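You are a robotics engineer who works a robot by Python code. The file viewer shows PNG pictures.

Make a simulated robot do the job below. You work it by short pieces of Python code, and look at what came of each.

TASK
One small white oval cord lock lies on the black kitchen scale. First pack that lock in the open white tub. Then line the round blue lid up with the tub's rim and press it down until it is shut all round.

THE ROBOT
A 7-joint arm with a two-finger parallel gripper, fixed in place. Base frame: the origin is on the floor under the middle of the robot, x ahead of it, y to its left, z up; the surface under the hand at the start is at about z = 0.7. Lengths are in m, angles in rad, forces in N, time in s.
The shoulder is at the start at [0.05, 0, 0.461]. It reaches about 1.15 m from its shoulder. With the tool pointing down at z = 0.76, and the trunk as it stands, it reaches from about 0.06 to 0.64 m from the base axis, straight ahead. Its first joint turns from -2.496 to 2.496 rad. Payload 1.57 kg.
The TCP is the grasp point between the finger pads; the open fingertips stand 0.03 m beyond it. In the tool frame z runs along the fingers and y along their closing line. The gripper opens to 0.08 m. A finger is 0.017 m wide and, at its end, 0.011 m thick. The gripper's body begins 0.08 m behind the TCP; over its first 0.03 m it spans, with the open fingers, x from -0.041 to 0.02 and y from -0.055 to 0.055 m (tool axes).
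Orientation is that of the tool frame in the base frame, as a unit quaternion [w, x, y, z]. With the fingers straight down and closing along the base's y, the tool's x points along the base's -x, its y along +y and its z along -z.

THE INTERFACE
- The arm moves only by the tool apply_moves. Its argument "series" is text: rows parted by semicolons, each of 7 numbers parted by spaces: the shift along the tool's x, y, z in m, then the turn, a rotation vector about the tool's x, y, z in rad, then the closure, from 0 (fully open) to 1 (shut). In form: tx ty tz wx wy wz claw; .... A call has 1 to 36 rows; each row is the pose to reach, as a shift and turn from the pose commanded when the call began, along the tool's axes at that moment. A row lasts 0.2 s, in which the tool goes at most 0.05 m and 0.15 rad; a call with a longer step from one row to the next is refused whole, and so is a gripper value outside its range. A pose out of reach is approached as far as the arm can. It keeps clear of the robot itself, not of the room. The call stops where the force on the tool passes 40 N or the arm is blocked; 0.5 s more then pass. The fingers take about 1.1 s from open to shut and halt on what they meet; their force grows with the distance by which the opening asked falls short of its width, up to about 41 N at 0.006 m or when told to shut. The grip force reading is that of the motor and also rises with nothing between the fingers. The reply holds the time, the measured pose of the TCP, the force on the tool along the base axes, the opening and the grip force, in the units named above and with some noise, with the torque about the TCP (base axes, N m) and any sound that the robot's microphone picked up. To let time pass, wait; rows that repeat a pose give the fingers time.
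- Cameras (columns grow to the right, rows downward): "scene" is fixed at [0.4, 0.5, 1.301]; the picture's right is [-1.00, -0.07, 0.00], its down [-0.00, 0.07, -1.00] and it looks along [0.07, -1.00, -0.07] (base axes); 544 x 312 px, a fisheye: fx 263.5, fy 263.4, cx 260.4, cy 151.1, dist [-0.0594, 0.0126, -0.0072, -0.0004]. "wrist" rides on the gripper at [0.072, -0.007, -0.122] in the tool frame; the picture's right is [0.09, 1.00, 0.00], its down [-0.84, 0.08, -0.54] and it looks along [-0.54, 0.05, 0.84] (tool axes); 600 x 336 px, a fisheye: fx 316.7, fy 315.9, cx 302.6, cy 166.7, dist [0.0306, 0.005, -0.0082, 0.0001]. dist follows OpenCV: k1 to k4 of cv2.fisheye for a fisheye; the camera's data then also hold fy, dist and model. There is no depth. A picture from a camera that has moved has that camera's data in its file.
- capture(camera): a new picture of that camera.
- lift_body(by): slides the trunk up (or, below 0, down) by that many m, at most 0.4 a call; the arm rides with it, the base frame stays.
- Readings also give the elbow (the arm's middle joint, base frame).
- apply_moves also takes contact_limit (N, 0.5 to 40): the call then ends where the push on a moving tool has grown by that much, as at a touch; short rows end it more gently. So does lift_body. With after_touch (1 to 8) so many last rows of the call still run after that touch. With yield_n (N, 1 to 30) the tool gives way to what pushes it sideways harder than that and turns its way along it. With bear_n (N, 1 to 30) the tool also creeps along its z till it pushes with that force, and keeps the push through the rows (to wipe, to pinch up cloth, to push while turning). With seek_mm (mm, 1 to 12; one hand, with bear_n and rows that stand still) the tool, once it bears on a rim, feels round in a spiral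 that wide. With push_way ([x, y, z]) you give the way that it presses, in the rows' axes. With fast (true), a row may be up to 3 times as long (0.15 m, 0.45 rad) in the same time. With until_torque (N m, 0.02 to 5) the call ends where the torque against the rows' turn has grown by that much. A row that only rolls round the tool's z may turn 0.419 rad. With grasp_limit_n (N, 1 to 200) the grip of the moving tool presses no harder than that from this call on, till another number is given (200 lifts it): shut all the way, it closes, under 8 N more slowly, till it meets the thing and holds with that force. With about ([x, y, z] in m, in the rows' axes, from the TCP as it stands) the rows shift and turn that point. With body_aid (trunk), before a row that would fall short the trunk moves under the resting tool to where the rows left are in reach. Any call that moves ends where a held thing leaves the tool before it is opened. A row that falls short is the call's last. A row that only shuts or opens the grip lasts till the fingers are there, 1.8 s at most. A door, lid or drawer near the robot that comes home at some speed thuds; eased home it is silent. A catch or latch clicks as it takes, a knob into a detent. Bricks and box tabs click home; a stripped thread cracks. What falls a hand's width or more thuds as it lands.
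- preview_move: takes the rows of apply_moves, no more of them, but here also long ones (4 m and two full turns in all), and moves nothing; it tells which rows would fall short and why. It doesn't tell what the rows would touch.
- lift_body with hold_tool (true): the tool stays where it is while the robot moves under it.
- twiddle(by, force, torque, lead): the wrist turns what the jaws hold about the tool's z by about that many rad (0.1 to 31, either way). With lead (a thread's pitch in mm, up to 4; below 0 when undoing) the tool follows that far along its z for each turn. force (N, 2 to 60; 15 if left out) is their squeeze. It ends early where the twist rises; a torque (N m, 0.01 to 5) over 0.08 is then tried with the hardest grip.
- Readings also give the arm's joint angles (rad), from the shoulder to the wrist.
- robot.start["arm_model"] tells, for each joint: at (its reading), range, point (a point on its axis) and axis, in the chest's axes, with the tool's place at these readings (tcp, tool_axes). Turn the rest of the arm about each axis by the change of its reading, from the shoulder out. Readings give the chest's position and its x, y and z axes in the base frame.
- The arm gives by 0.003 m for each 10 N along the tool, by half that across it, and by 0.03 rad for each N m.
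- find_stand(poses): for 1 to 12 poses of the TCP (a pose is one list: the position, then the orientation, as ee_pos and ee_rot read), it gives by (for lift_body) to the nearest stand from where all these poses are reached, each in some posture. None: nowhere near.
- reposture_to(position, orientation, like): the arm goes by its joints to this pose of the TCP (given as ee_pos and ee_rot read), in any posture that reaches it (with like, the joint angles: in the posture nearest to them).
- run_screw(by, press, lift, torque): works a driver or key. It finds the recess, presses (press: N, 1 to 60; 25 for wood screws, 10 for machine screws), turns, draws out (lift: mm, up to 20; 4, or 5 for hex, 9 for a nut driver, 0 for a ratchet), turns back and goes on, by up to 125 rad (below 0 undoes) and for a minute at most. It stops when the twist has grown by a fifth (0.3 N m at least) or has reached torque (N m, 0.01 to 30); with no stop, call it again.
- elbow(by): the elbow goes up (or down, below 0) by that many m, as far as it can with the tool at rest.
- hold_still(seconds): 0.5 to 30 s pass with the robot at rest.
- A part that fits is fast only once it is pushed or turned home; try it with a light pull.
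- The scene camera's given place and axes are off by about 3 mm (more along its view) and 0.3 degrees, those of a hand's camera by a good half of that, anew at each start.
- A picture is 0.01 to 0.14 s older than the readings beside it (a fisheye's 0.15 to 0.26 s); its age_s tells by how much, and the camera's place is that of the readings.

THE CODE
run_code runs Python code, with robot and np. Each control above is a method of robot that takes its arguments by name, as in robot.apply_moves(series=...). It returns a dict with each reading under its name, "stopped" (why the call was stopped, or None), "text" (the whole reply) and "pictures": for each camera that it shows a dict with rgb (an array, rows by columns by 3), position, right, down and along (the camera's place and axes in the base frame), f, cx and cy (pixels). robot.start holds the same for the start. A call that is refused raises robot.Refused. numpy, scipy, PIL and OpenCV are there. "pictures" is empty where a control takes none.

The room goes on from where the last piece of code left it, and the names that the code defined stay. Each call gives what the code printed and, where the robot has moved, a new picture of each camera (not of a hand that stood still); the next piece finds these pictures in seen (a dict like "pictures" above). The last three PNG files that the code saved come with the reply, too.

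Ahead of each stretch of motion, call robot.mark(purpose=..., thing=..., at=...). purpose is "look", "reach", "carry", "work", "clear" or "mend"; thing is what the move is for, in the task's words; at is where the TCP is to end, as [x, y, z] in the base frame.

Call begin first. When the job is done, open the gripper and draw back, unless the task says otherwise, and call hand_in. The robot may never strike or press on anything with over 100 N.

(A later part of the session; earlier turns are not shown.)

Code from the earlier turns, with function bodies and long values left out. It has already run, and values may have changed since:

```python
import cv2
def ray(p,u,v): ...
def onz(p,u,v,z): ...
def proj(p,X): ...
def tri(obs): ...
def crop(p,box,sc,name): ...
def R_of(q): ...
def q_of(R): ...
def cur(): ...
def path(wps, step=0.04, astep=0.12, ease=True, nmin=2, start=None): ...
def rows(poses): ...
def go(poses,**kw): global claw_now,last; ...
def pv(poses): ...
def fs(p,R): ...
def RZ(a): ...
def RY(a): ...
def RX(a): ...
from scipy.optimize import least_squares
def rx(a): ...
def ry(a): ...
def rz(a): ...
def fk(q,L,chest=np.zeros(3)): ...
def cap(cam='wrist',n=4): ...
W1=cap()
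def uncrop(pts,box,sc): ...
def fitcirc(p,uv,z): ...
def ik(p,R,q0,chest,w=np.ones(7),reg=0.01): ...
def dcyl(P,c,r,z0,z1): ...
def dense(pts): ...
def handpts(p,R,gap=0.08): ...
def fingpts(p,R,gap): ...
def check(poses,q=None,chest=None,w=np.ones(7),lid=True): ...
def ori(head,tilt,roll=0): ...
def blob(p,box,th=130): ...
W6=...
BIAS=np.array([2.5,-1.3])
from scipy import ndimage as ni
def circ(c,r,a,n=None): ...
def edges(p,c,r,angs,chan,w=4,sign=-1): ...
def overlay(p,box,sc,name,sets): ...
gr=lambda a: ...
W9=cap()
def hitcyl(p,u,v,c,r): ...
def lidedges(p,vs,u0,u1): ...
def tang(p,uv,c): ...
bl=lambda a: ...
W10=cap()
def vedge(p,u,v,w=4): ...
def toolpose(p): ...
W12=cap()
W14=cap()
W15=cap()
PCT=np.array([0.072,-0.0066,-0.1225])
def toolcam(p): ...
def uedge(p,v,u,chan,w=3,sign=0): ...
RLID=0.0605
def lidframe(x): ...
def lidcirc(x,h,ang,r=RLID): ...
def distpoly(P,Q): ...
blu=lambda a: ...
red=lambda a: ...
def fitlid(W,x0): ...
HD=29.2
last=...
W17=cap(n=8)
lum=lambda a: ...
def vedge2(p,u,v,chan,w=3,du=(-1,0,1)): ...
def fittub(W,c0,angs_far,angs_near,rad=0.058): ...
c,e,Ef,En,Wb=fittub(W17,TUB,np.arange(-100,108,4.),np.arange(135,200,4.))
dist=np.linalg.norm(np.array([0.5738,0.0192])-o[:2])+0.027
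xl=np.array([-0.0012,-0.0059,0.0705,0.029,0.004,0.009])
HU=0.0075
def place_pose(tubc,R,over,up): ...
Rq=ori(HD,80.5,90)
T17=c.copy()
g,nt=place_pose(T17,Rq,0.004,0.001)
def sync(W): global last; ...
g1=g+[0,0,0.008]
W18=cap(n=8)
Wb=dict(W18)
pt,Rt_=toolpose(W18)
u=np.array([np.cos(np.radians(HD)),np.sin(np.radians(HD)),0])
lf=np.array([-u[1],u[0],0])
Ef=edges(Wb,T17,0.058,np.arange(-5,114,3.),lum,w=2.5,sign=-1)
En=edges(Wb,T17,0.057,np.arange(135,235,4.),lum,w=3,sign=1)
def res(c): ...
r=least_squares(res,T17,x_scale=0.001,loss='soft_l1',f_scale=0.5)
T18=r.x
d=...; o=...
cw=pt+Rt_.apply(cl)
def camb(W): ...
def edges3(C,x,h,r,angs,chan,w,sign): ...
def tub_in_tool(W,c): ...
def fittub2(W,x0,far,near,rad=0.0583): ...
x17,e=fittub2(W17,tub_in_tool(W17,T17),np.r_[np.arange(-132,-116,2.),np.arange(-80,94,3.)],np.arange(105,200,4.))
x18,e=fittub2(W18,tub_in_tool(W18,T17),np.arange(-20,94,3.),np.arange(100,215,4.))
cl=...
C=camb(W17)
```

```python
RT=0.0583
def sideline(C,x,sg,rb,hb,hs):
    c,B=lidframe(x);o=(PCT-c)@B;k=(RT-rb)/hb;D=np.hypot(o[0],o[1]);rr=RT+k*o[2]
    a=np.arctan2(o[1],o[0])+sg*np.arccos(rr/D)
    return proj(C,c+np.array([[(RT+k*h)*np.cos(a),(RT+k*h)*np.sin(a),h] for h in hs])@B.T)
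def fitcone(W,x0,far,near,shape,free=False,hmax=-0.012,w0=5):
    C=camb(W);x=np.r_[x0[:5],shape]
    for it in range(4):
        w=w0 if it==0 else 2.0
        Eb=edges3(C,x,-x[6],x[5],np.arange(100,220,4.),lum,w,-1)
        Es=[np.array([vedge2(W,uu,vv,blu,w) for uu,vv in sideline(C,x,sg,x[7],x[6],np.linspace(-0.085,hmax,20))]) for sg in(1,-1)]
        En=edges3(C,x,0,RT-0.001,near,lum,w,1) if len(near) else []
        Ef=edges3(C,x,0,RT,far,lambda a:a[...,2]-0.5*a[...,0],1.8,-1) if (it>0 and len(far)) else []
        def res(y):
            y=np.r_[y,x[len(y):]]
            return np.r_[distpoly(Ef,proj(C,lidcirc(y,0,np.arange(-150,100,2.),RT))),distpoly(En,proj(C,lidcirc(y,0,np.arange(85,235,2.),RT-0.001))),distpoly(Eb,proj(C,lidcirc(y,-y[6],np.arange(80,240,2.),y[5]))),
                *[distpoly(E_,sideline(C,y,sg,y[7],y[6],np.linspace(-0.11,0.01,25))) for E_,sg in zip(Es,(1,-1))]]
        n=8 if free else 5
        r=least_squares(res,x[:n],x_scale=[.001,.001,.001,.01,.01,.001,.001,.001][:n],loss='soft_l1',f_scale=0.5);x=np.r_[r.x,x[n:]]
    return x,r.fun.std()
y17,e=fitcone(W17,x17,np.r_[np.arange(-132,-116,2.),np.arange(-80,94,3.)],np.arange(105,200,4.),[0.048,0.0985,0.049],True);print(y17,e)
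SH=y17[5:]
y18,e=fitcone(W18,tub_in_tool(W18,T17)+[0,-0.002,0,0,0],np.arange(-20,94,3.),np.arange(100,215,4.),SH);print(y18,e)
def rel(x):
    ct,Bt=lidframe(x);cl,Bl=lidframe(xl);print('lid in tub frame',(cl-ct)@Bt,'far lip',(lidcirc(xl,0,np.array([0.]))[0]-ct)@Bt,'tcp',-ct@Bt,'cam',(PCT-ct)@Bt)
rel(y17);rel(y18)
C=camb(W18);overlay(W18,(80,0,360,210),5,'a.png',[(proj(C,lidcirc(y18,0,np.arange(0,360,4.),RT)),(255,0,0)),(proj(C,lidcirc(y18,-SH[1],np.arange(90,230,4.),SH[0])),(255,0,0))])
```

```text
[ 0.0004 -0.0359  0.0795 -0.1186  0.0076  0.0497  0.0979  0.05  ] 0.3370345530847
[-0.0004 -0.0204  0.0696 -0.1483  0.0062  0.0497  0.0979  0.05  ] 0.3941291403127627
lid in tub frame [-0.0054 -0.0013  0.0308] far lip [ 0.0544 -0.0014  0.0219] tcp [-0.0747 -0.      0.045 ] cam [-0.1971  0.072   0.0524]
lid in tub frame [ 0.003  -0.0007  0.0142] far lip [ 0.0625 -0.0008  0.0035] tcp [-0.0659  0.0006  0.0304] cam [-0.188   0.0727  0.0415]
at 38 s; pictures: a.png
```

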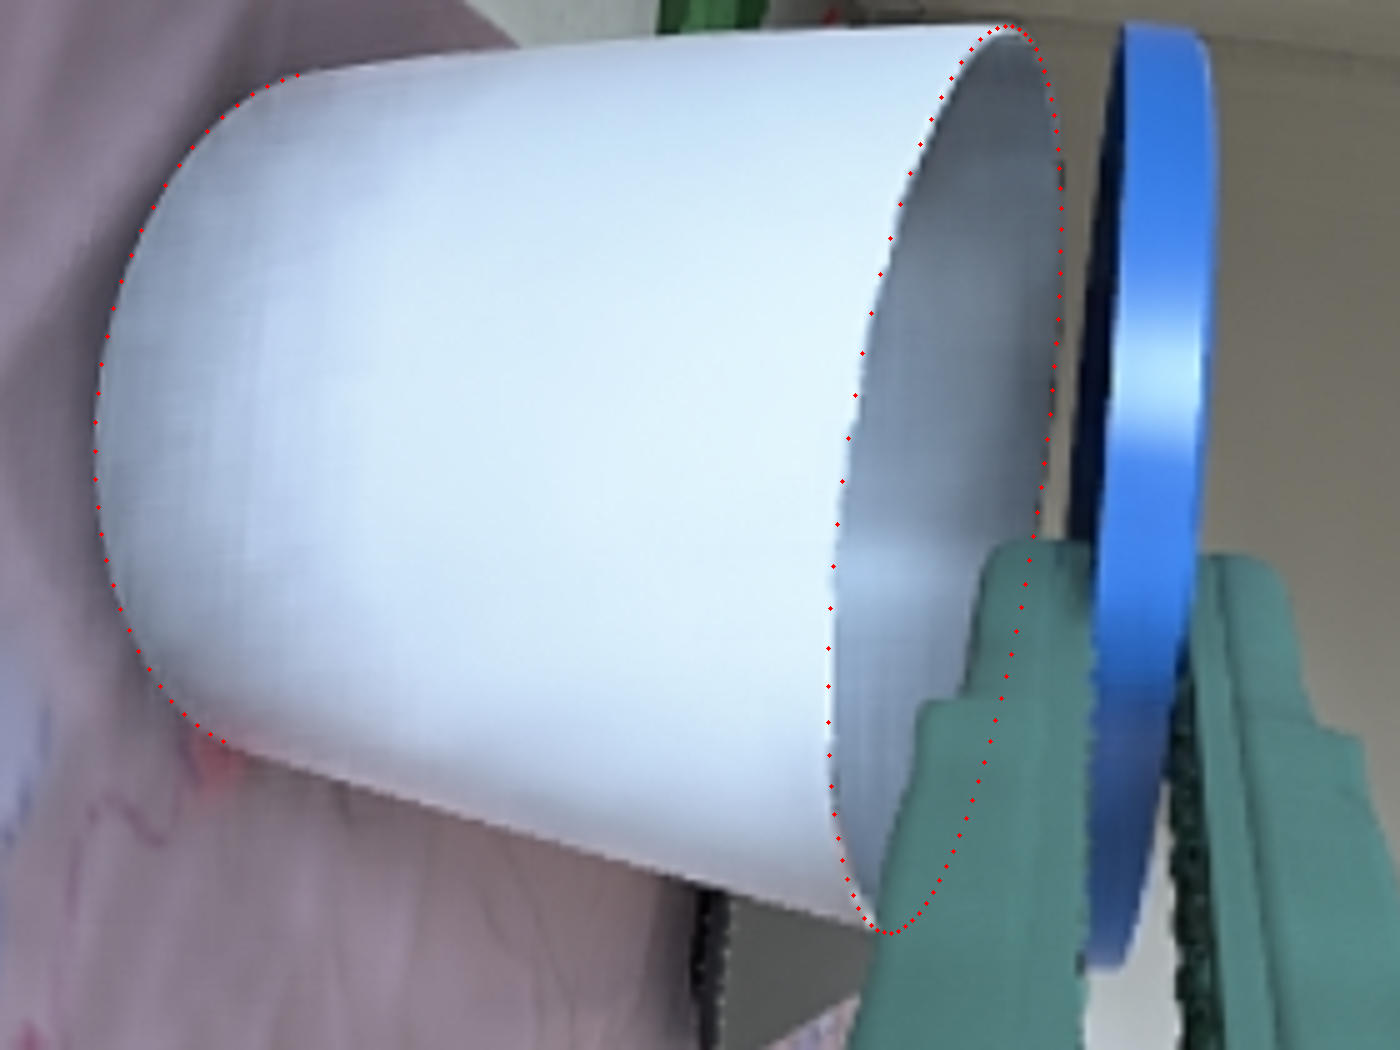

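```python
p,R=cur();g=p+0.0005*lf+[0,0,-0.0087]
robot.mark(purpose="carry",thing="round blue lid",at=g.tolist())
r=go([(p+(g-p)*f,R,1) for f in (0.35,0.7,0.9,1)],contact_limit=3.0);W19=cap(n=8);crop(W19,(220,0,360,210),6,'a.png')
y19,e=fitcone(W19,y18[:5]+[0,0.0086,-0.0013,0,0],[],np.arange(100,160,4.),SH,hmax=-0.018);print(y19,e);rel(y19)
```

```text
t: 39.0
ee_pos: [0.4071, 0.2006, 0.821]
ee_rot: [0.327, 0.386, 0.657, 0.558]
force: [0.3, 0.3, 0.0]
torque: [-0.03, 0.0, 0.02]
finger_gap: 0.0076
grip_force: 40.8
joint angles: [-0.508, -0.213, -0.014, 0.572, 0.258, 0.028, 1.335]
elbow: [-0.0214, -0.034, 0.8826]
joints allow a turn about the tool's z of: [2.443, -5.76]
trunk travel left (down, up): [-0.041, 0.169]
chest position: [-0.0012, -0.0003, 0.4069]
chest axes: [[1.0, 0.0, 0.0007], [0.0, 1.0, -0.001], [-0.0007, 0.001, 1.0]]
[-0.0008 -0.0107  0.0669 -0.1531  0.0032  0.0497  0.0979  0.05  ] 0.2109533451840723
lid in tub frame [ 0.0042 -0.0004  0.0042] far lip [ 0.0637 -0.0004 -0.0067] tcp [-0.0645  0.0009  0.0208] cam [-0.1866  0.0729  0.0327]
at 39 s; pictures: scene, wrist, a.png
```

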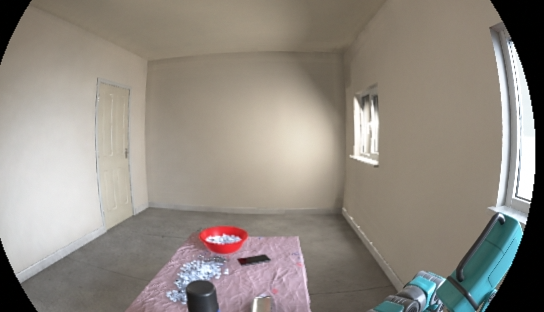

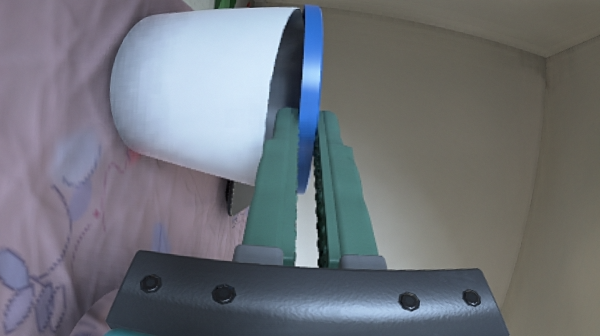

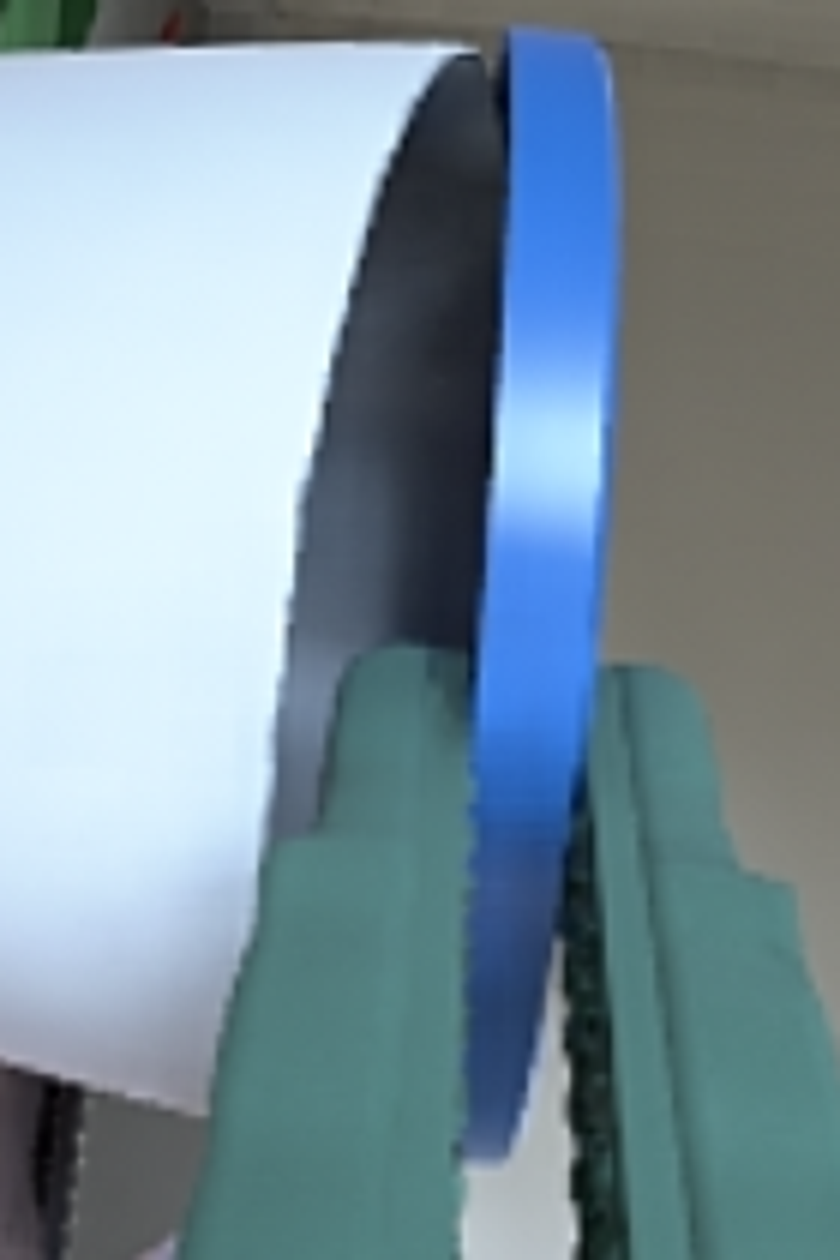

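```python
p,R=cur();zt=R.apply([0,0,1]);pr=p.copy()
robot.mark(purpose="clear",thing="round blue lid",at=(p-0.032*zt).tolist())
r=go([(p-0.001*zt,R,1),(p-0.001*zt,R,0.83)]+[(p-d_*zt,R,0.83) for d_ in (0.003,0.006,0.009,0.012,0.014)]);W20=cap(n=8);crop(W20,(220,0,360,210),6,'a.png')
y20,e=fitcone(W20,y19[:5]+[0,0,0.014,0,0],[],np.arange(100,150,4.),SH,hmax=-0.018);print(y20,e);rel(y20)
```

```text
t: 41.1
ee_pos: [0.3937, 0.1943, 0.821]
ee_rot: [0.327, 0.386, 0.658, 0.558]
force: [-0.2, 0.1, 0.8]
torque: [0.03, 0.02, 0.03]
finger_gap: 0.0139
grip_force: 0.1
joint angles: [-0.506, -0.227, -0.016, 0.578, 0.262, 0.035, 1.333]
elbow: [-0.0343, -0.0388, 0.881]
joints allow a turn about the tool's z of: [2.443, -5.76]
trunk travel left (down, up): [-0.041, 0.169]
chest position: [-0.0013, -0.0004, 0.4069]
chest axes: [[1.0, 0.0, 0.0009], [0.0, 1.0, -0.0009], [-0.0009, 0.0009, 1.0]]
[-0.0025 -0.0092  0.0755 -0.1587  0.0049  0.0497  0.0979  0.05  ] 0.3417371661254386
lid in tub frame [-0.0044  0.0013  0.0041] far lip [ 0.055   0.0013 -0.0072] tcp [-0.0731  0.0026  0.021 ] cam [-0.1951  0.0747  0.0335]
at 41 s; pictures: scene, wrist, a.png
```

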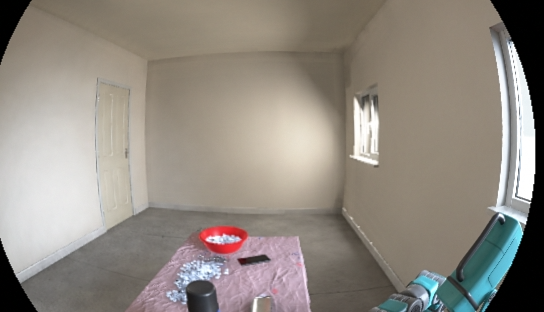

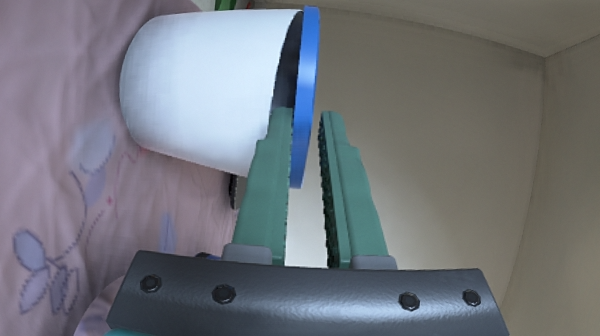

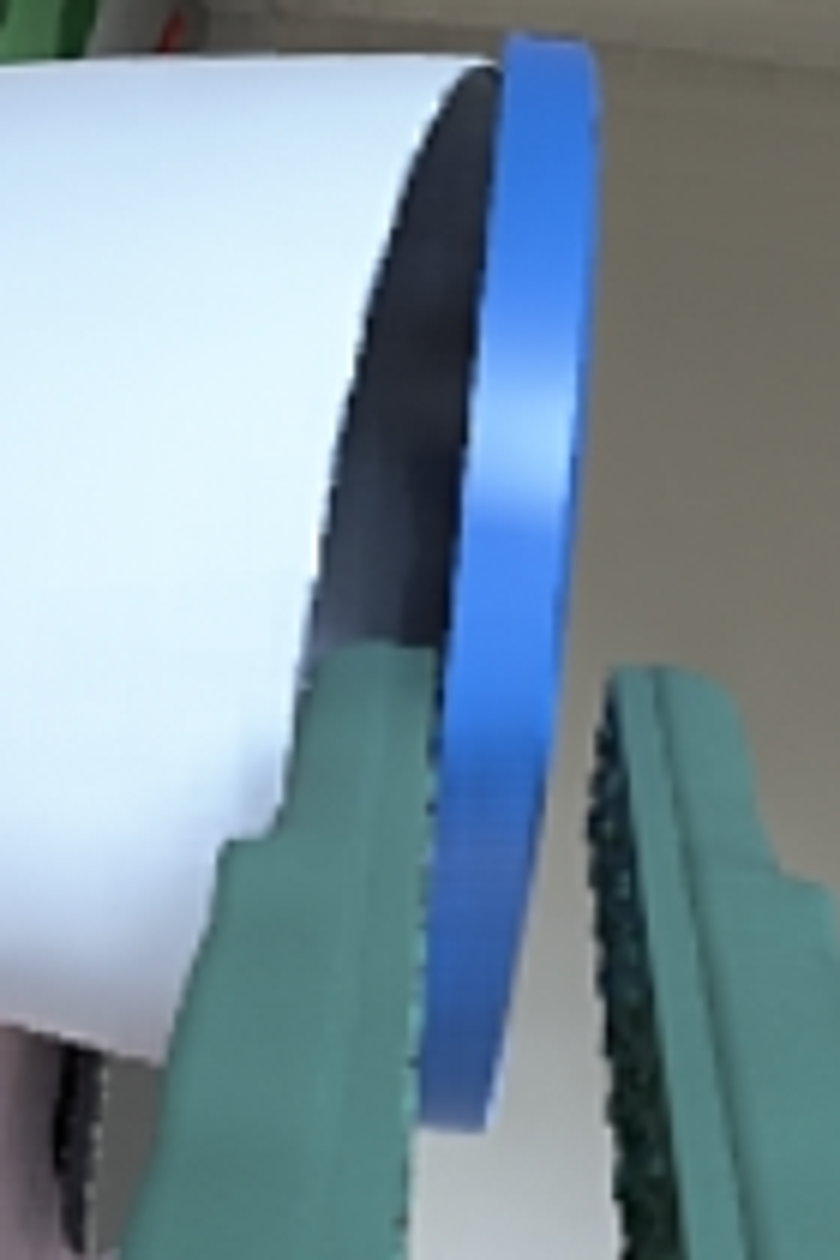

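```python
def fitlid2(W,x0,nearang,topang,w0=5,tb_ok=True):
    C=camb(W);x=np.array(x0)
    for it in range(4):
        w=w0 if it==0 else 2
        En=np.array([uedge(W,v,u_,blu,w,1) for u_,v in proj(C,lidcirc(x,0,nearang))])
        Et=np.array([uedge(W,v,u_,blu,w,-1) for u_,v in proj(C,lidcirc(x,x[5],topang,0.0595))])
        m=proj(C,lidcirc(x,0.004,np.arange(0,360,1.)));a=m[m[:,1].argmin()];b=m[m[:,1].argmax()]
        ta=vedge2(W,a[0],a[1],blu,3,range(-4,5));tb=vedge2(W,b[0],b[1],lum,3,range(-3,4))
        def res(y):
            m=proj(C,lidcirc(y,0.004,np.arange(0,360,1.)))
            return np.r_[distpoly(En,proj(C,lidcirc(y,0,np.arange(85,220,2.)))),distpoly(Et,proj(C,lidcirc(y,y[5],np.arange(85,235,2.),0.0595))),3*(m[:,1].min()-ta[1]),3*(m[:,1].max()-tb[1]),(y[4]-x0[4])/0.005]
        r=least_squares(res,x,x_scale=[.001,.001,.001,.01,.01,.001],loss='soft_l1',f_scale=0.5);x=r.x
    return x,r.fun.std(),ta,tb
for W,y,x0 in ((W19,y19,xl),(W20,y20,xl+[0,-0.0015,0.007,-0.02,0,0])):
    x,e,ta,tb=fitlid2(W,x0,np.arange(95,150,4.),np.arange(95,160,4.));ct,Bt=lidframe(y);print(x,e,ta,tb,'\n in tub frame',(x[:3]-ct)@Bt,'far lip',(lidcirc(x,0,np.array([0.]))[0]-ct)@Bt)
    pt,Rt_=toolpose(W);print(' tub world',pt+Rt_.apply(ct),'base',pt+Rt_.apply(ct-Bt[:,2]*0.098),'tcp',pt)
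# true camera motion from the cloth
g0=cv2.cvtColor(W19['rgb'],cv2.COLOR_RGB2GRAY);g1_=cv2.cvtColor(W20['rgb'],cv2.COLOR_RGB2GRAY)
mk=np.zeros_like(g0);mk[130:325,5:105]=255;mk[205:245,150:200]=255
P0=cv2.goodFeaturesToTrack(g0,40,0.03,6,mask=mk);P1,st,_=cv2.calcOpticalFlowPyrLK(g0,g1_,P0,None,winSize=(19,19))
D=np.array([onz(W20,*b[0],0.7)-onz(W19,*a[0],0.7) for a,b in zip(P0,P1)]);print(np.median(D,0),D.std(0))
```

```text
[-0.0011 -0.0061  0.0709  0.0314  0.0044  0.0092] 0.44529489812855066 [310.8012   4.4831] [295.9117 192.651 ] 
 in tub frame [ 0.0046 -0.0003  0.004 ] far lip [ 0.0641 -0.0003 -0.0071]
 tub world [0.464  0.2316 0.8002] base [0.4629 0.2314 0.7022] tcp [0.4075 0.2011 0.8218]
[-0.0027 -0.0061  0.0776 -0.0072  0.0046  0.0088] 0.43160311040318605 [310.7387   6.3749] [293.7662 188.264 ] 
 in tub frame [ 0.0026 -0.0002  0.0028] far lip [ 0.0624 -0.0002 -0.0063]
 tub world [0.4587 0.229  0.8007] base [0.458  0.2292 0.7027] tcp [0.3937 0.1956 0.8221]
[-0.0007  0.001   0.    ] [0.0002 0.0001 0.    ]
at 41 s; pictures: none, as the robot has not moved
```

```python
p,R=cur();zt=R.apply([0,0,1]);up=np.array([0,0,1.])
robot.mark(purpose="clear",thing="round blue lid",at=(p-0.018*zt+0.002*up).tolist())
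r=go([(p-d_*zt+h_*up-0.0008*lf*d_/0.008,R,0.83) for d_,h_ in ((0.0005,0.002),(0.003,0.002),(0.006,0.002),(0.008,0.002))]);W21=cap(n=8);crop(W21,(220,0,360,210),6,'a.png')
y21,e=fitcone(W21,y20[:5]+[0,-0.002,0.005,0,0],[],np.arange(100,150,4.),SH,hmax=-0.018);print(y21,e)
def show(W,y,x0):
    x,e,ta,tb=fitlid2(W,x0,np.arange(95,150,4.),np.arange(95,160,4.));ct,Bt=lidframe(y);print(x,e,ta,tb,'\n in tub frame',(x[:3]-ct)@Bt,'far lip',(lidcirc(x,0,np.array([0.]))[0]-ct)@Bt,'tcp',-ct@Bt)
    pt,Rt_=toolpose(W);print(' tub world',pt+Rt_.apply(ct),'base',pt+Rt_.apply(ct-Bt[:,2]*0.098),'tcp',pt);return x
x20=x;x21=show(W21,y21,x20+[0,-0.001,0.005,0.01,0,0])
```

```text
t: 42.4
ee_pos: [0.386, 0.1894, 0.8257]
ee_rot: [0.329, 0.386, 0.657, 0.558]
force: [0.7, 0.1, 0.3]
torque: [-0.03, 0.01, -0.01]
finger_gap: 0.0139
grip_force: 0.0
joint angles: [-0.496, -0.234, -0.014, 0.576, 0.262, 0.044, 1.33]
elbow: [-0.0422, -0.0451, 0.8809]
joints allow a turn about the tool's z of: [2.443, -5.76]
trunk travel left (down, up): [-0.041, 0.169]
chest position: [-0.0013, -0.0004, 0.4069]
chest axes: [[1.0, 0.0, 0.0009], [0.0, 1.0, -0.0009], [-0.0009, 0.0009, 1.0]]
[-0.0004 -0.0124  0.0846 -0.1549  0.0044  0.0497  0.0979  0.05  ] 0.3078637390007006
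[-0.0005 -0.0083  0.0865  0.0237  0.0052  0.0089] 0.3983883858755913 [307.2939   1.6848] [292.4544 177.4146] 
 in tub frame [ 0.0024 -0.      0.0037] far lip [ 0.062  -0.0001 -0.007 ] tcp [-0.0817  0.0005  0.0253]
 tub world [0.4595 0.2288 0.8009] base [0.4586 0.2288 0.7029] tcp [0.388  0.1896 0.8268]
at 43 s; pictures: scene, wrist, a.png
```

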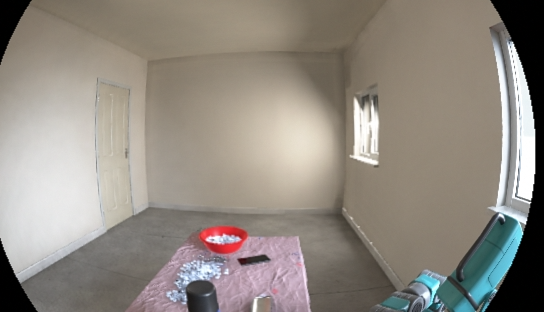

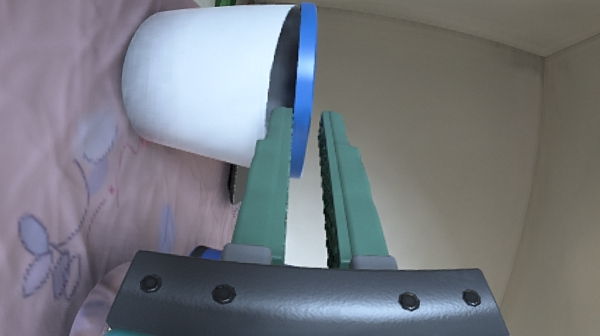

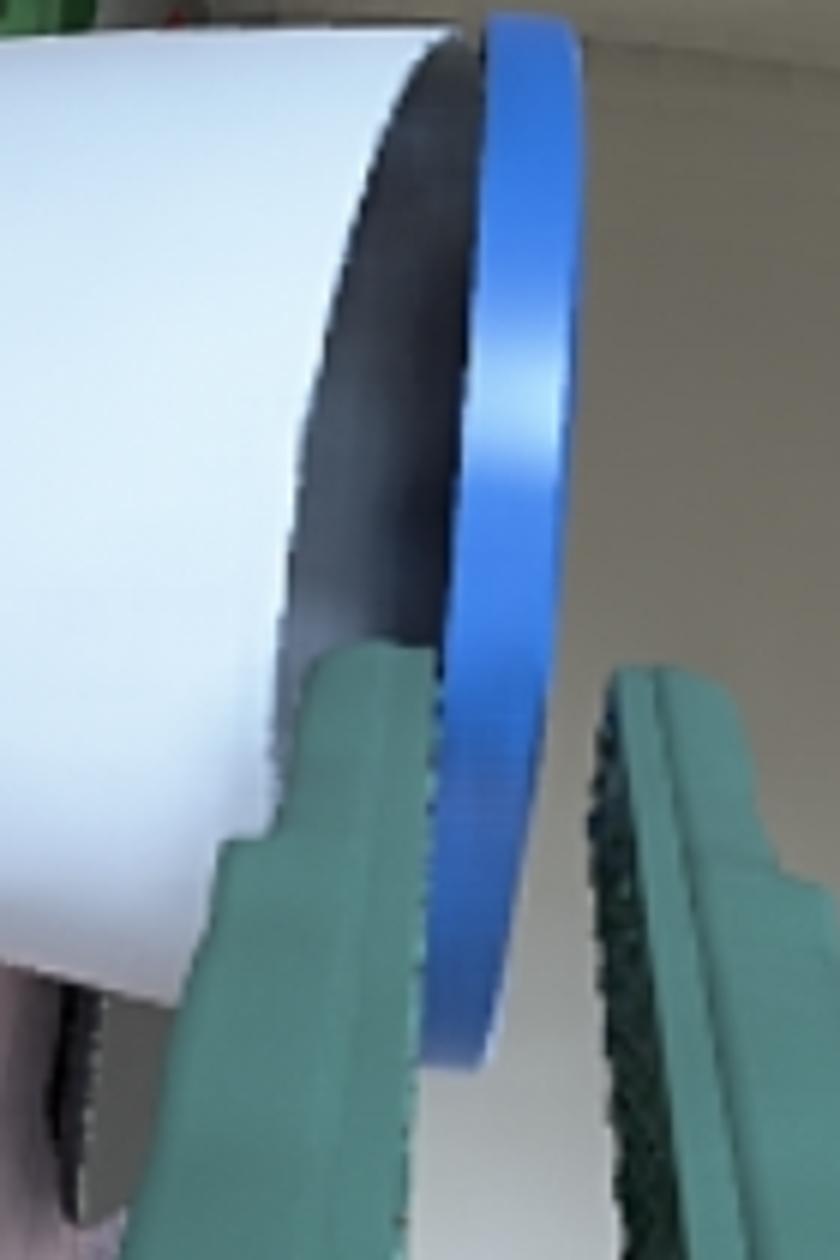

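```python
p,R=cur();g=p-0.004*u-0.0018*up
robot.mark(purpose="mend",thing="round blue lid",at=g.tolist())
r=go([(p-0.0018*up,R,0.83),(p-0.0018*up,R,0.915)]+[(p-0.0018*up-d_*u,R,0.915) for d_ in (0.0015,0.003,0.004)]);W22=cap(n=8);crop(W22,(220,0,360,210),6,'a.png')
y22,e=fitcone(W22,y21[:5]+[0,0.002,0.003,0,0],[],np.arange(100,150,4.),SH,hmax=-0.018);print(y22,e)
x22=show(W22,y22,x21+[0,0.002,0.0,0.0,0,0])
```

```text
t: 44.2
ee_pos: [0.3829, 0.1885, 0.824]
ee_rot: [0.33, 0.385, 0.657, 0.558]
force: [-0.1, 0.1, 0.2]
torque: [0.05, -0.09, 0.01]
finger_gap: 0.0079
grip_force: 27.2
joint angles: [-0.501, -0.237, -0.016, 0.579, 0.262, 0.044, 1.33]
elbow: [-0.0479, -0.048, 0.8775]
joints allow a turn about the tool's z of: [2.443, -5.76]
trunk travel left (down, up): [-0.041, 0.169]
chest position: [-0.0013, -0.0004, 0.4069]
chest axes: [[1.0, 0.0, 0.0009], [0.0, 1.0, -0.0008], [-0.0009, 0.0008, 1.0]]
[-0.0008 -0.011   0.0852 -0.152   0.0042  0.0497  0.0979  0.05  ] 0.3237714417870401
[-0.0006 -0.0064  0.0869  0.0329  0.0055  0.009 ] 0.37611317082676826 [310.1951   2.0923] [295.9323 177.3835] 
 in tub frame [0.0024 0.0002 0.0043] far lip [ 0.0619  0.0002 -0.0068] tcp [-0.0825  0.0009  0.0237]
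 tub world [0.458  0.2279 0.8003] base [0.4572 0.2276 0.7023] tcp [0.3856 0.1886 0.8247]
at 44 s; pictures: scene, wrist, a.png
```

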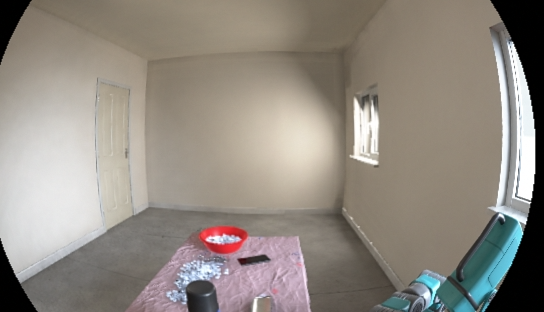

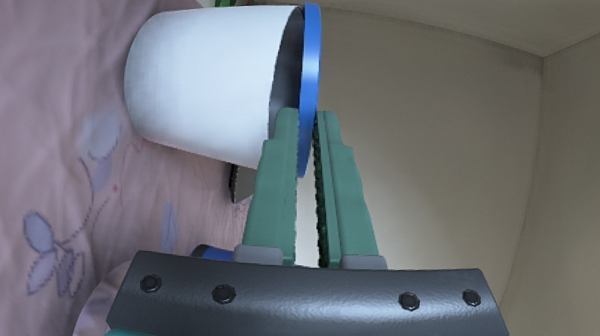

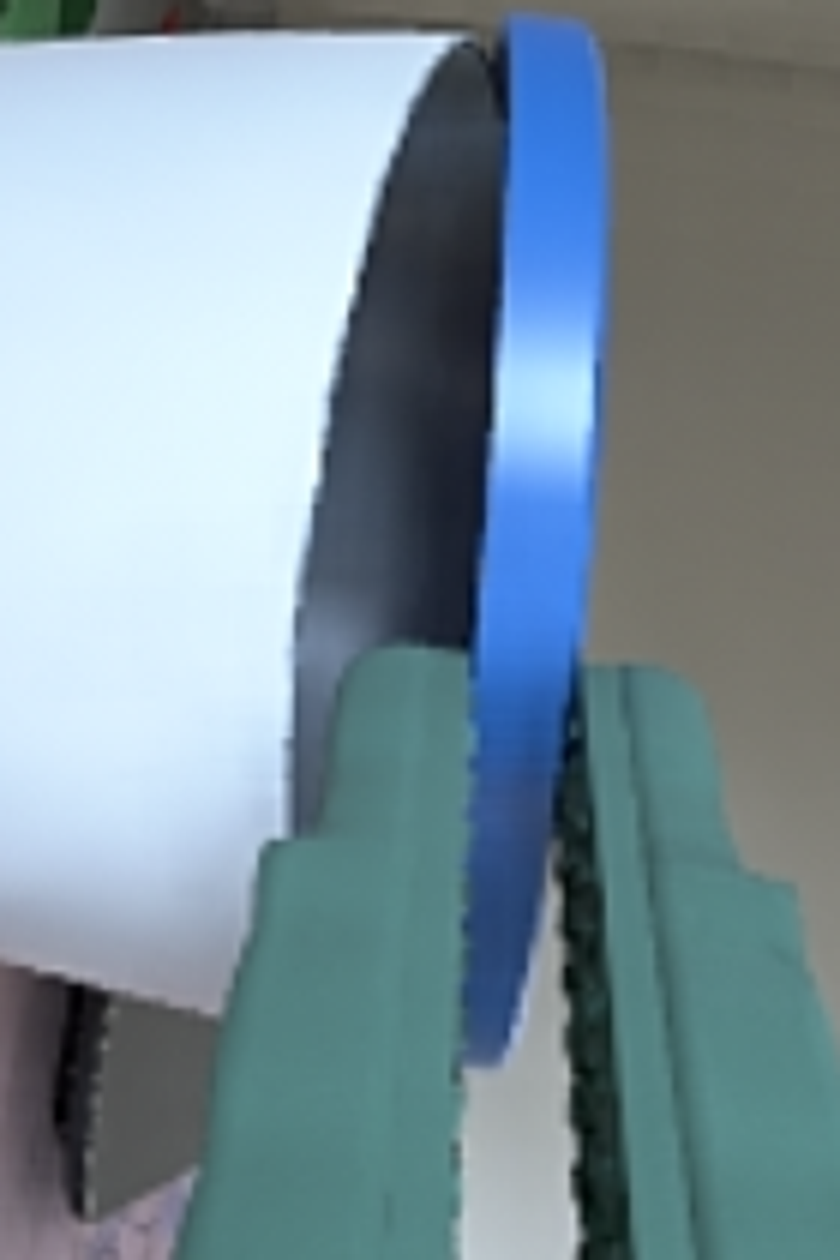

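```python
p,R=cur();zt=R.apply([0,0,1]);g=p-0.018*zt
robot.mark(purpose="clear",thing="round blue lid",at=g.tolist())
r=go([(p,R,0.835)]+[(p-d_*zt+0.0005*up,R,0.835) for d_ in (0.002,0.007,0.014,0.018)]);W23=cap(n=8);crop(W23,(220,0,360,210),6,'a.png')
y23,e=fitcone(W23,y22[:5]+[0,0.0,0.018,0,0],[],[],SH,hmax=-0.018);print(y23,e)
```

```text
t: 46.0
ee_pos: [0.3672, 0.1783, 0.8267]
ee_rot: [0.327, 0.387, 0.659, 0.556]
force: [1.1, 0.1, 0.7]
torque: [-0.02, -0.02, 0.04]
finger_gap: 0.0129
grip_force: 0.0
joint angles: [-0.492, -0.253, -0.019, 0.579, 0.267, 0.061, 1.33]
elbow: [-0.0638, -0.0543, 0.8738]
joints allow a turn about the tool's z of: [2.443, -5.76]
trunk travel left (down, up): [-0.041, 0.169]
chest position: [-0.0013, -0.0004, 0.4069]
chest axes: [[1.0, 0.0, 0.0011], [0.0, 1.0, -0.0008], [-0.0011, 0.0008, 1.0]]
[-0.0009 -0.0101  0.1011 -0.1798 -0.0002  0.0497  0.0979  0.05  ] 0.6666327810786742
at 46 s; pictures: scene, wrist, a.png
```

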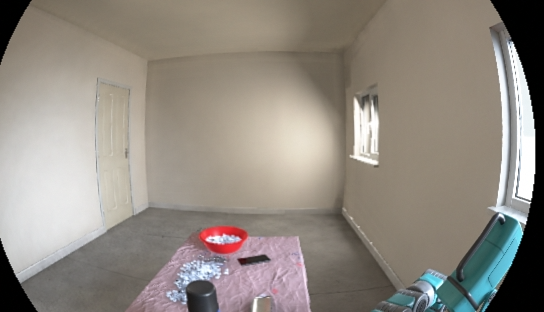

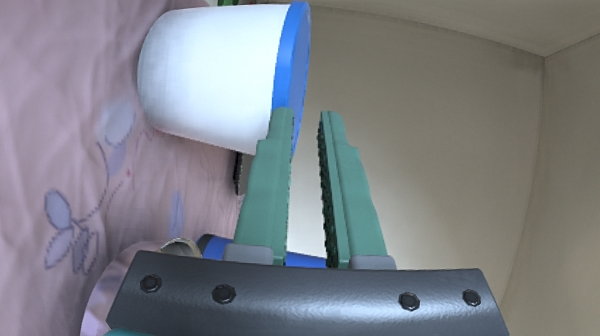

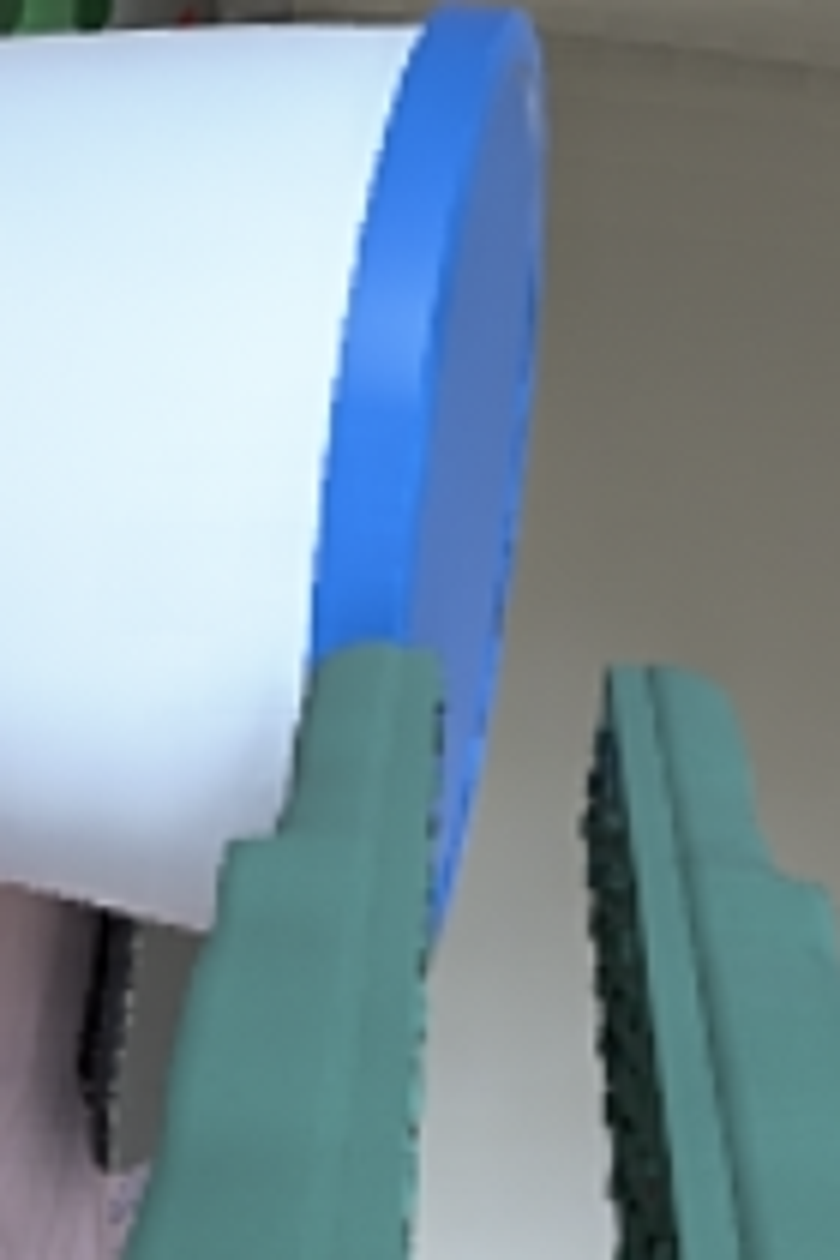

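```python
def fitcone2(W,x0,prior=0.003,hmax=-0.025,w0=5,base=(100,220)):
    C=camb(W);x=np.r_[x0[:5],SH]
    for it in range(4):
        w=w0 if it==0 else 2.0
        Eb=edges3(C,x,-x[6],x[5],np.arange(*base,4.),blu,w,-1)
        Es=[np.array([vedge2(W,uu,vv,blu,w) for uu,vv in sideline(C,x,sg,x[7],x[6],np.linspace(-0.085,hmax,20))]) for sg in(1,-1)]
        def res(y):
            y=np.r_[y,x[len(y):]]
            return np.r_[distpoly(Eb,proj(C,lidcirc(y,-y[6],np.arange(60,260,2.),y[5]))),*[distpoly(E_,sideline(C,y,sg,y[7],y[6],np.linspace(-0.11,0.01,25))) for E_,sg in zip(Es,(1,-1))],(y[3:5]-x0[3:5])/prior]
        r=least_squares(res,x[:5],x_scale=[.001,.001,.001,.01,.01],loss='soft_l1',f_scale=0.5);x=np.r_[r.x,x[5:]]
    return x,r.fun.std()
print(fitcone2(W22,y22),y22)
y23,e=fitcone2(W23,np.r_[y22[:3]+[0,0,0.018],-0.155,0.004],hmax=-0.03);print(y23,e)
def fitlid3(W,x0,near,far,w0=6):
    C=camb(W);x=np.array(x0[:5])
    for it in range(4):
        w=w0 if it==0 else 2
        En=edges3(C,x,0,RLID,near,red,w,1);Ef=edges3(C,x,0.009,0.0592,far,blu,w,-1)
        def res(y): return np.r_[distpoly(En,proj(C,lidcirc(y,0,np.arange(near[0]-10,near[-1]+10,2.)))),distpoly(Ef,proj(C,lidcirc(y,0.009,np.arange(far[0]-10,far[-1]+10,2.),0.0592))),(y[2]-x0[2])/0.0007]
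        r=least_squares(res,x,x_scale=[.001,.001,.001,.01,.01],loss='soft_l1',f_scale=0.5);x=r.x
    return x,r.fun.std()
ct,Bt=lidframe(y23)
x23,e=fitlid3(W23,np.r_[ct+Bt@[0.002,0,-0.004],y23[3]+0.04,y23[4]],np.arange(96,172,3.),np.arange(-60,90,3.));print(x23,e)
print('lid in tub',(x23[:3]-ct)@Bt,'tilt',np.degrees(x23[3:5]-y23[3:5]));print((lidcirc(x23,0,np.array([0.,90,180,270]))-ct)@Bt)
C=camb(W23);overlay(W23,(120,0,330,170),6,'a.png',[(proj(C,lidcirc(y23,0,np.arange(0,360,4.),RT)),(255,0,0)),(proj(C,lidcirc(y23,-SH[1],np.arange(90,230,4.),SH[0])),(255,0,0)),(proj(C,lidcirc(x23,0,np.arange(90,230,4.))),(255,255,0)),(proj(C,lidcirc(x23,0.009,np.arange(0,360,4.),0.0592)),(0,255,0))])
```

```text
(array([-0.0008, -0.0111,  0.0853, -0.1521,  0.0039,  0.0497,  0.0979,
        0.05  ]), np.float64(0.33401068268688516)) [-0.0008 -0.011   0.0852 -0.152   0.0042  0.0497  0.0979  0.05  ]
[-0.0012 -0.0101  0.1025 -0.1554  0.004   0.0497  0.0979  0.05  ] 0.6220625515390463
[-0.0011 -0.0126  0.1051 -0.1149 -0.01  ] 0.3360451594012501
lid in tub [ 0.0022  0.0001 -0.0029] tilt [ 2.32   -0.8006]
[[ 0.0626  0.0001 -0.0053]
 [ 0.0022  0.0606 -0.0037]
 [-0.0583  0.0001 -0.0004]
 [ 0.0022 -0.0604 -0.002 ]]
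at 46 s; pictures: a.png
```

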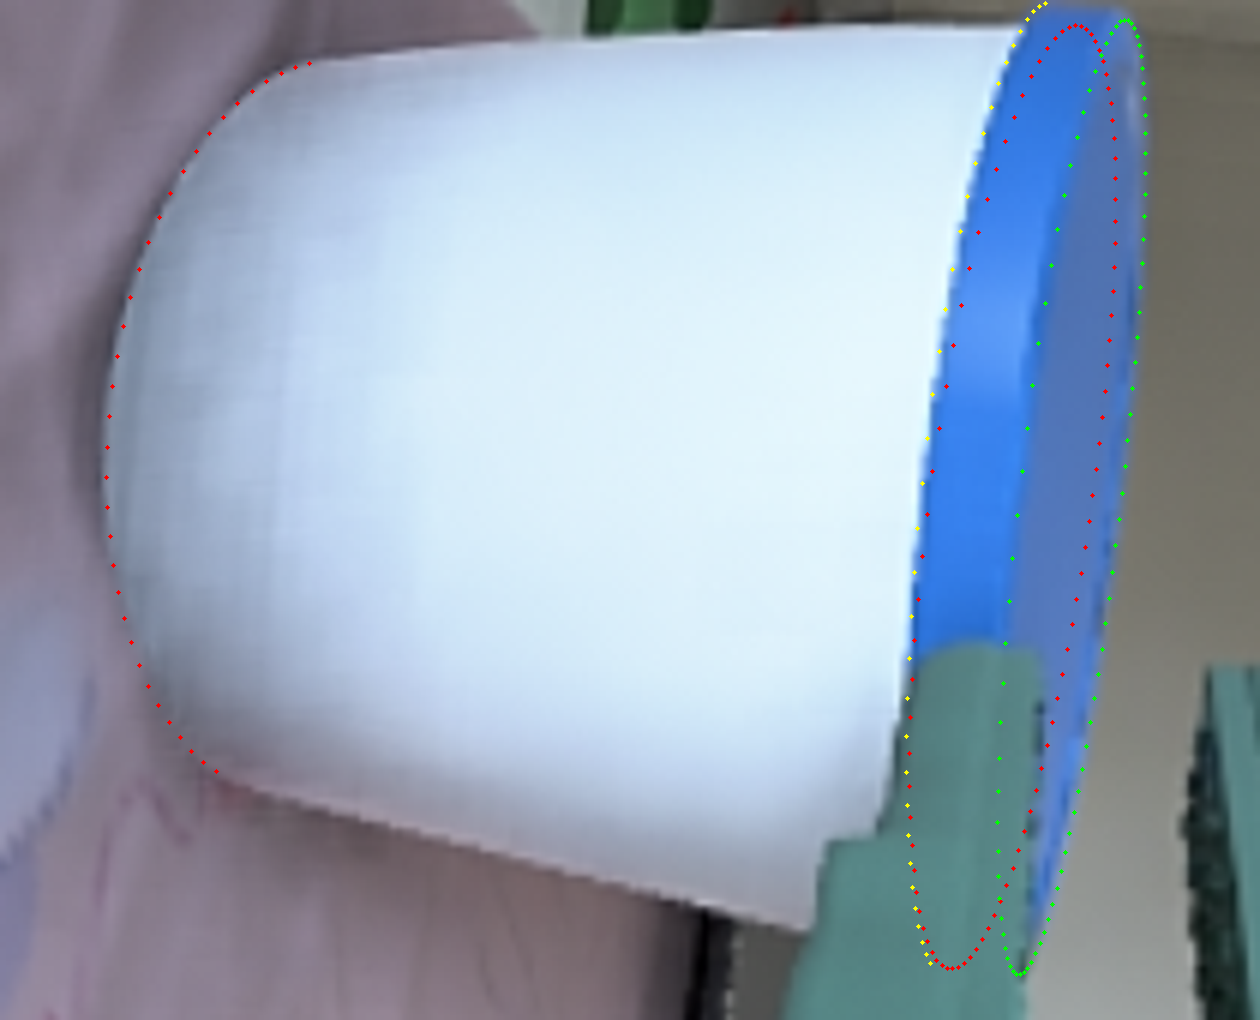

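```python
crop(W12,(250,0,330,110),11,'a.png')
# bottle position from silhouettes in several views
def sil(W,guess,zs):
    Wb=dict(W);Wb['cx']=W['cx']+BIAS[0];Wb['cy']=W['cy']+BIAS[1];o=W['position'];out=[]
    img=ni.gaussian_filter(W['rgb'].astype(float)@np.array([-1,0,1.]),0.5)
    for sg in (1,-1):
        a=np.degrees(np.arctan2(o[1]-guess[1],o[0]-guess[0])+sg*np.arccos(0.0375/np.linalg.norm(o[:2]-guess)));az=[]
        for z in zs:
            A=proj(Wb,circ([*guess,z],0.0375,np.array([a])))[0];B_=proj(Wb,circ([*guess,z+0.005],0.0375,np.array([a])))[0]
            t=(B_-A)/np.linalg.norm(B_-A);n=np.array([t[1],-t[0]]);ss=np.arange(-7,7,0.1)
            v=ni.map_coordinates(img,[A[1]+ss*n[1],A[0]+ss*n[0]],order=3,mode='nearest');e=A+n*ss[np.abs(np.gradient(v)).argmax()]
            d=ray(Wb,*e);az.append(np.arctan2(d[1],d[0]))
        out.append(np.median(az))
    return o[:2],np.mean(out),abs(out[0]-out[1])/2
G=np.array([0.571,0.02]);obs=[]
for nm,W,zs in (('1',W1,np.linspace(.74,.84,8)),('6',W6,np.linspace(.74,.80,8)),('9',W9,np.linspace(.84,.89,8)),('10',W10,np.linspace(.85,.89,8)),('14',W14,np.linspace(.85,.89,8)),('15',W15,np.linspace(.85,.89,8))):
    o,b,h=sil(W,G,zs);obs.append((o,b,h));print(nm,o,np.degrees(b),np.degrees(h),o+0.0375/np.sin(h)*np.array([np.cos(b),np.sin(b)]))
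r=least_squares(lambda x:np.concatenate([[ (np.arctan2(x[1]-o[1],x[0]-o[0])-b)/0.006,(np.arcsin(x[2]/np.linalg.norm(x[:2]-o))-h)/0.001] for o,b,h in obs]),[0.571,0.02,0.0375]);print(r.x,r.fun)
az=[np.arctan2(*ray(W10,*(t[1]-BIAS))[1::-1]) for t in [(0,np.array([297,182.75])),(0,np.array([311,3.15]))]];print('lid bearing',np.degrees(np.mean(az)),'r if concentric',np.sin(abs(az[0]-az[1])/2)*np.linalg.norm(r.x[:2]-W10['position'][:2]))
c=r.x[:2]
e1=uedge(W10,88,194,blu,4,-1);e2=uedge(W15,93,135,blu,4,-1);print(e1,e2)
zb10=hitcyl(W10,*(e1-BIAS),c,0.034)[2];zb15=hitcyl(W15,*(e2-BIAS),c,0.034)[2]
zl=hitcyl(W10,*(uedge(W10,88,297,blu,3,1)-BIAS),c,0.06)[2]
print(zb10,zb15,zl,'hu',(0.9665-zb15)-(zl-zb10))
```

```text
1 [ 0.1846 -0.0547] 10.541681175637585 5.509354068660148 [0.5686 0.0168]
6 [0.3793 0.213 ] -45.32610597740336 7.916071496081128 [0.5707 0.0194]
9 [0.3209 0.0808] -13.674993904788932 8.305105224558519 [0.5732 0.0194]
10 [0.3673 0.0842] -17.559309524259216 10.107729298767334 [0.571  0.0197]
14 [0.3769 0.0853] -18.64914319142061 10.571504326920843 [0.5706 0.0199]
15 [0.3782 0.0872] -18.786017071335255 10.606100682629892 [0.5711 0.0216]
[0.5715 0.0198 0.0376] [ 1.0453 -0.617   0.5429  0.2079  0.0027  1.2945  0.1855  0.035   0.1618
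 -0.4245 -1.2434 -0.4696]
lid bearing -17.478695806250972 r if concentric 0.059818886841307393
[192.55  88.  ] [133.4  93. ]
0.8993358679516117 0.8996433432085832 0.9599734510423451 hu 0.00621907370068342
at 46 s; pictures: a.png
```

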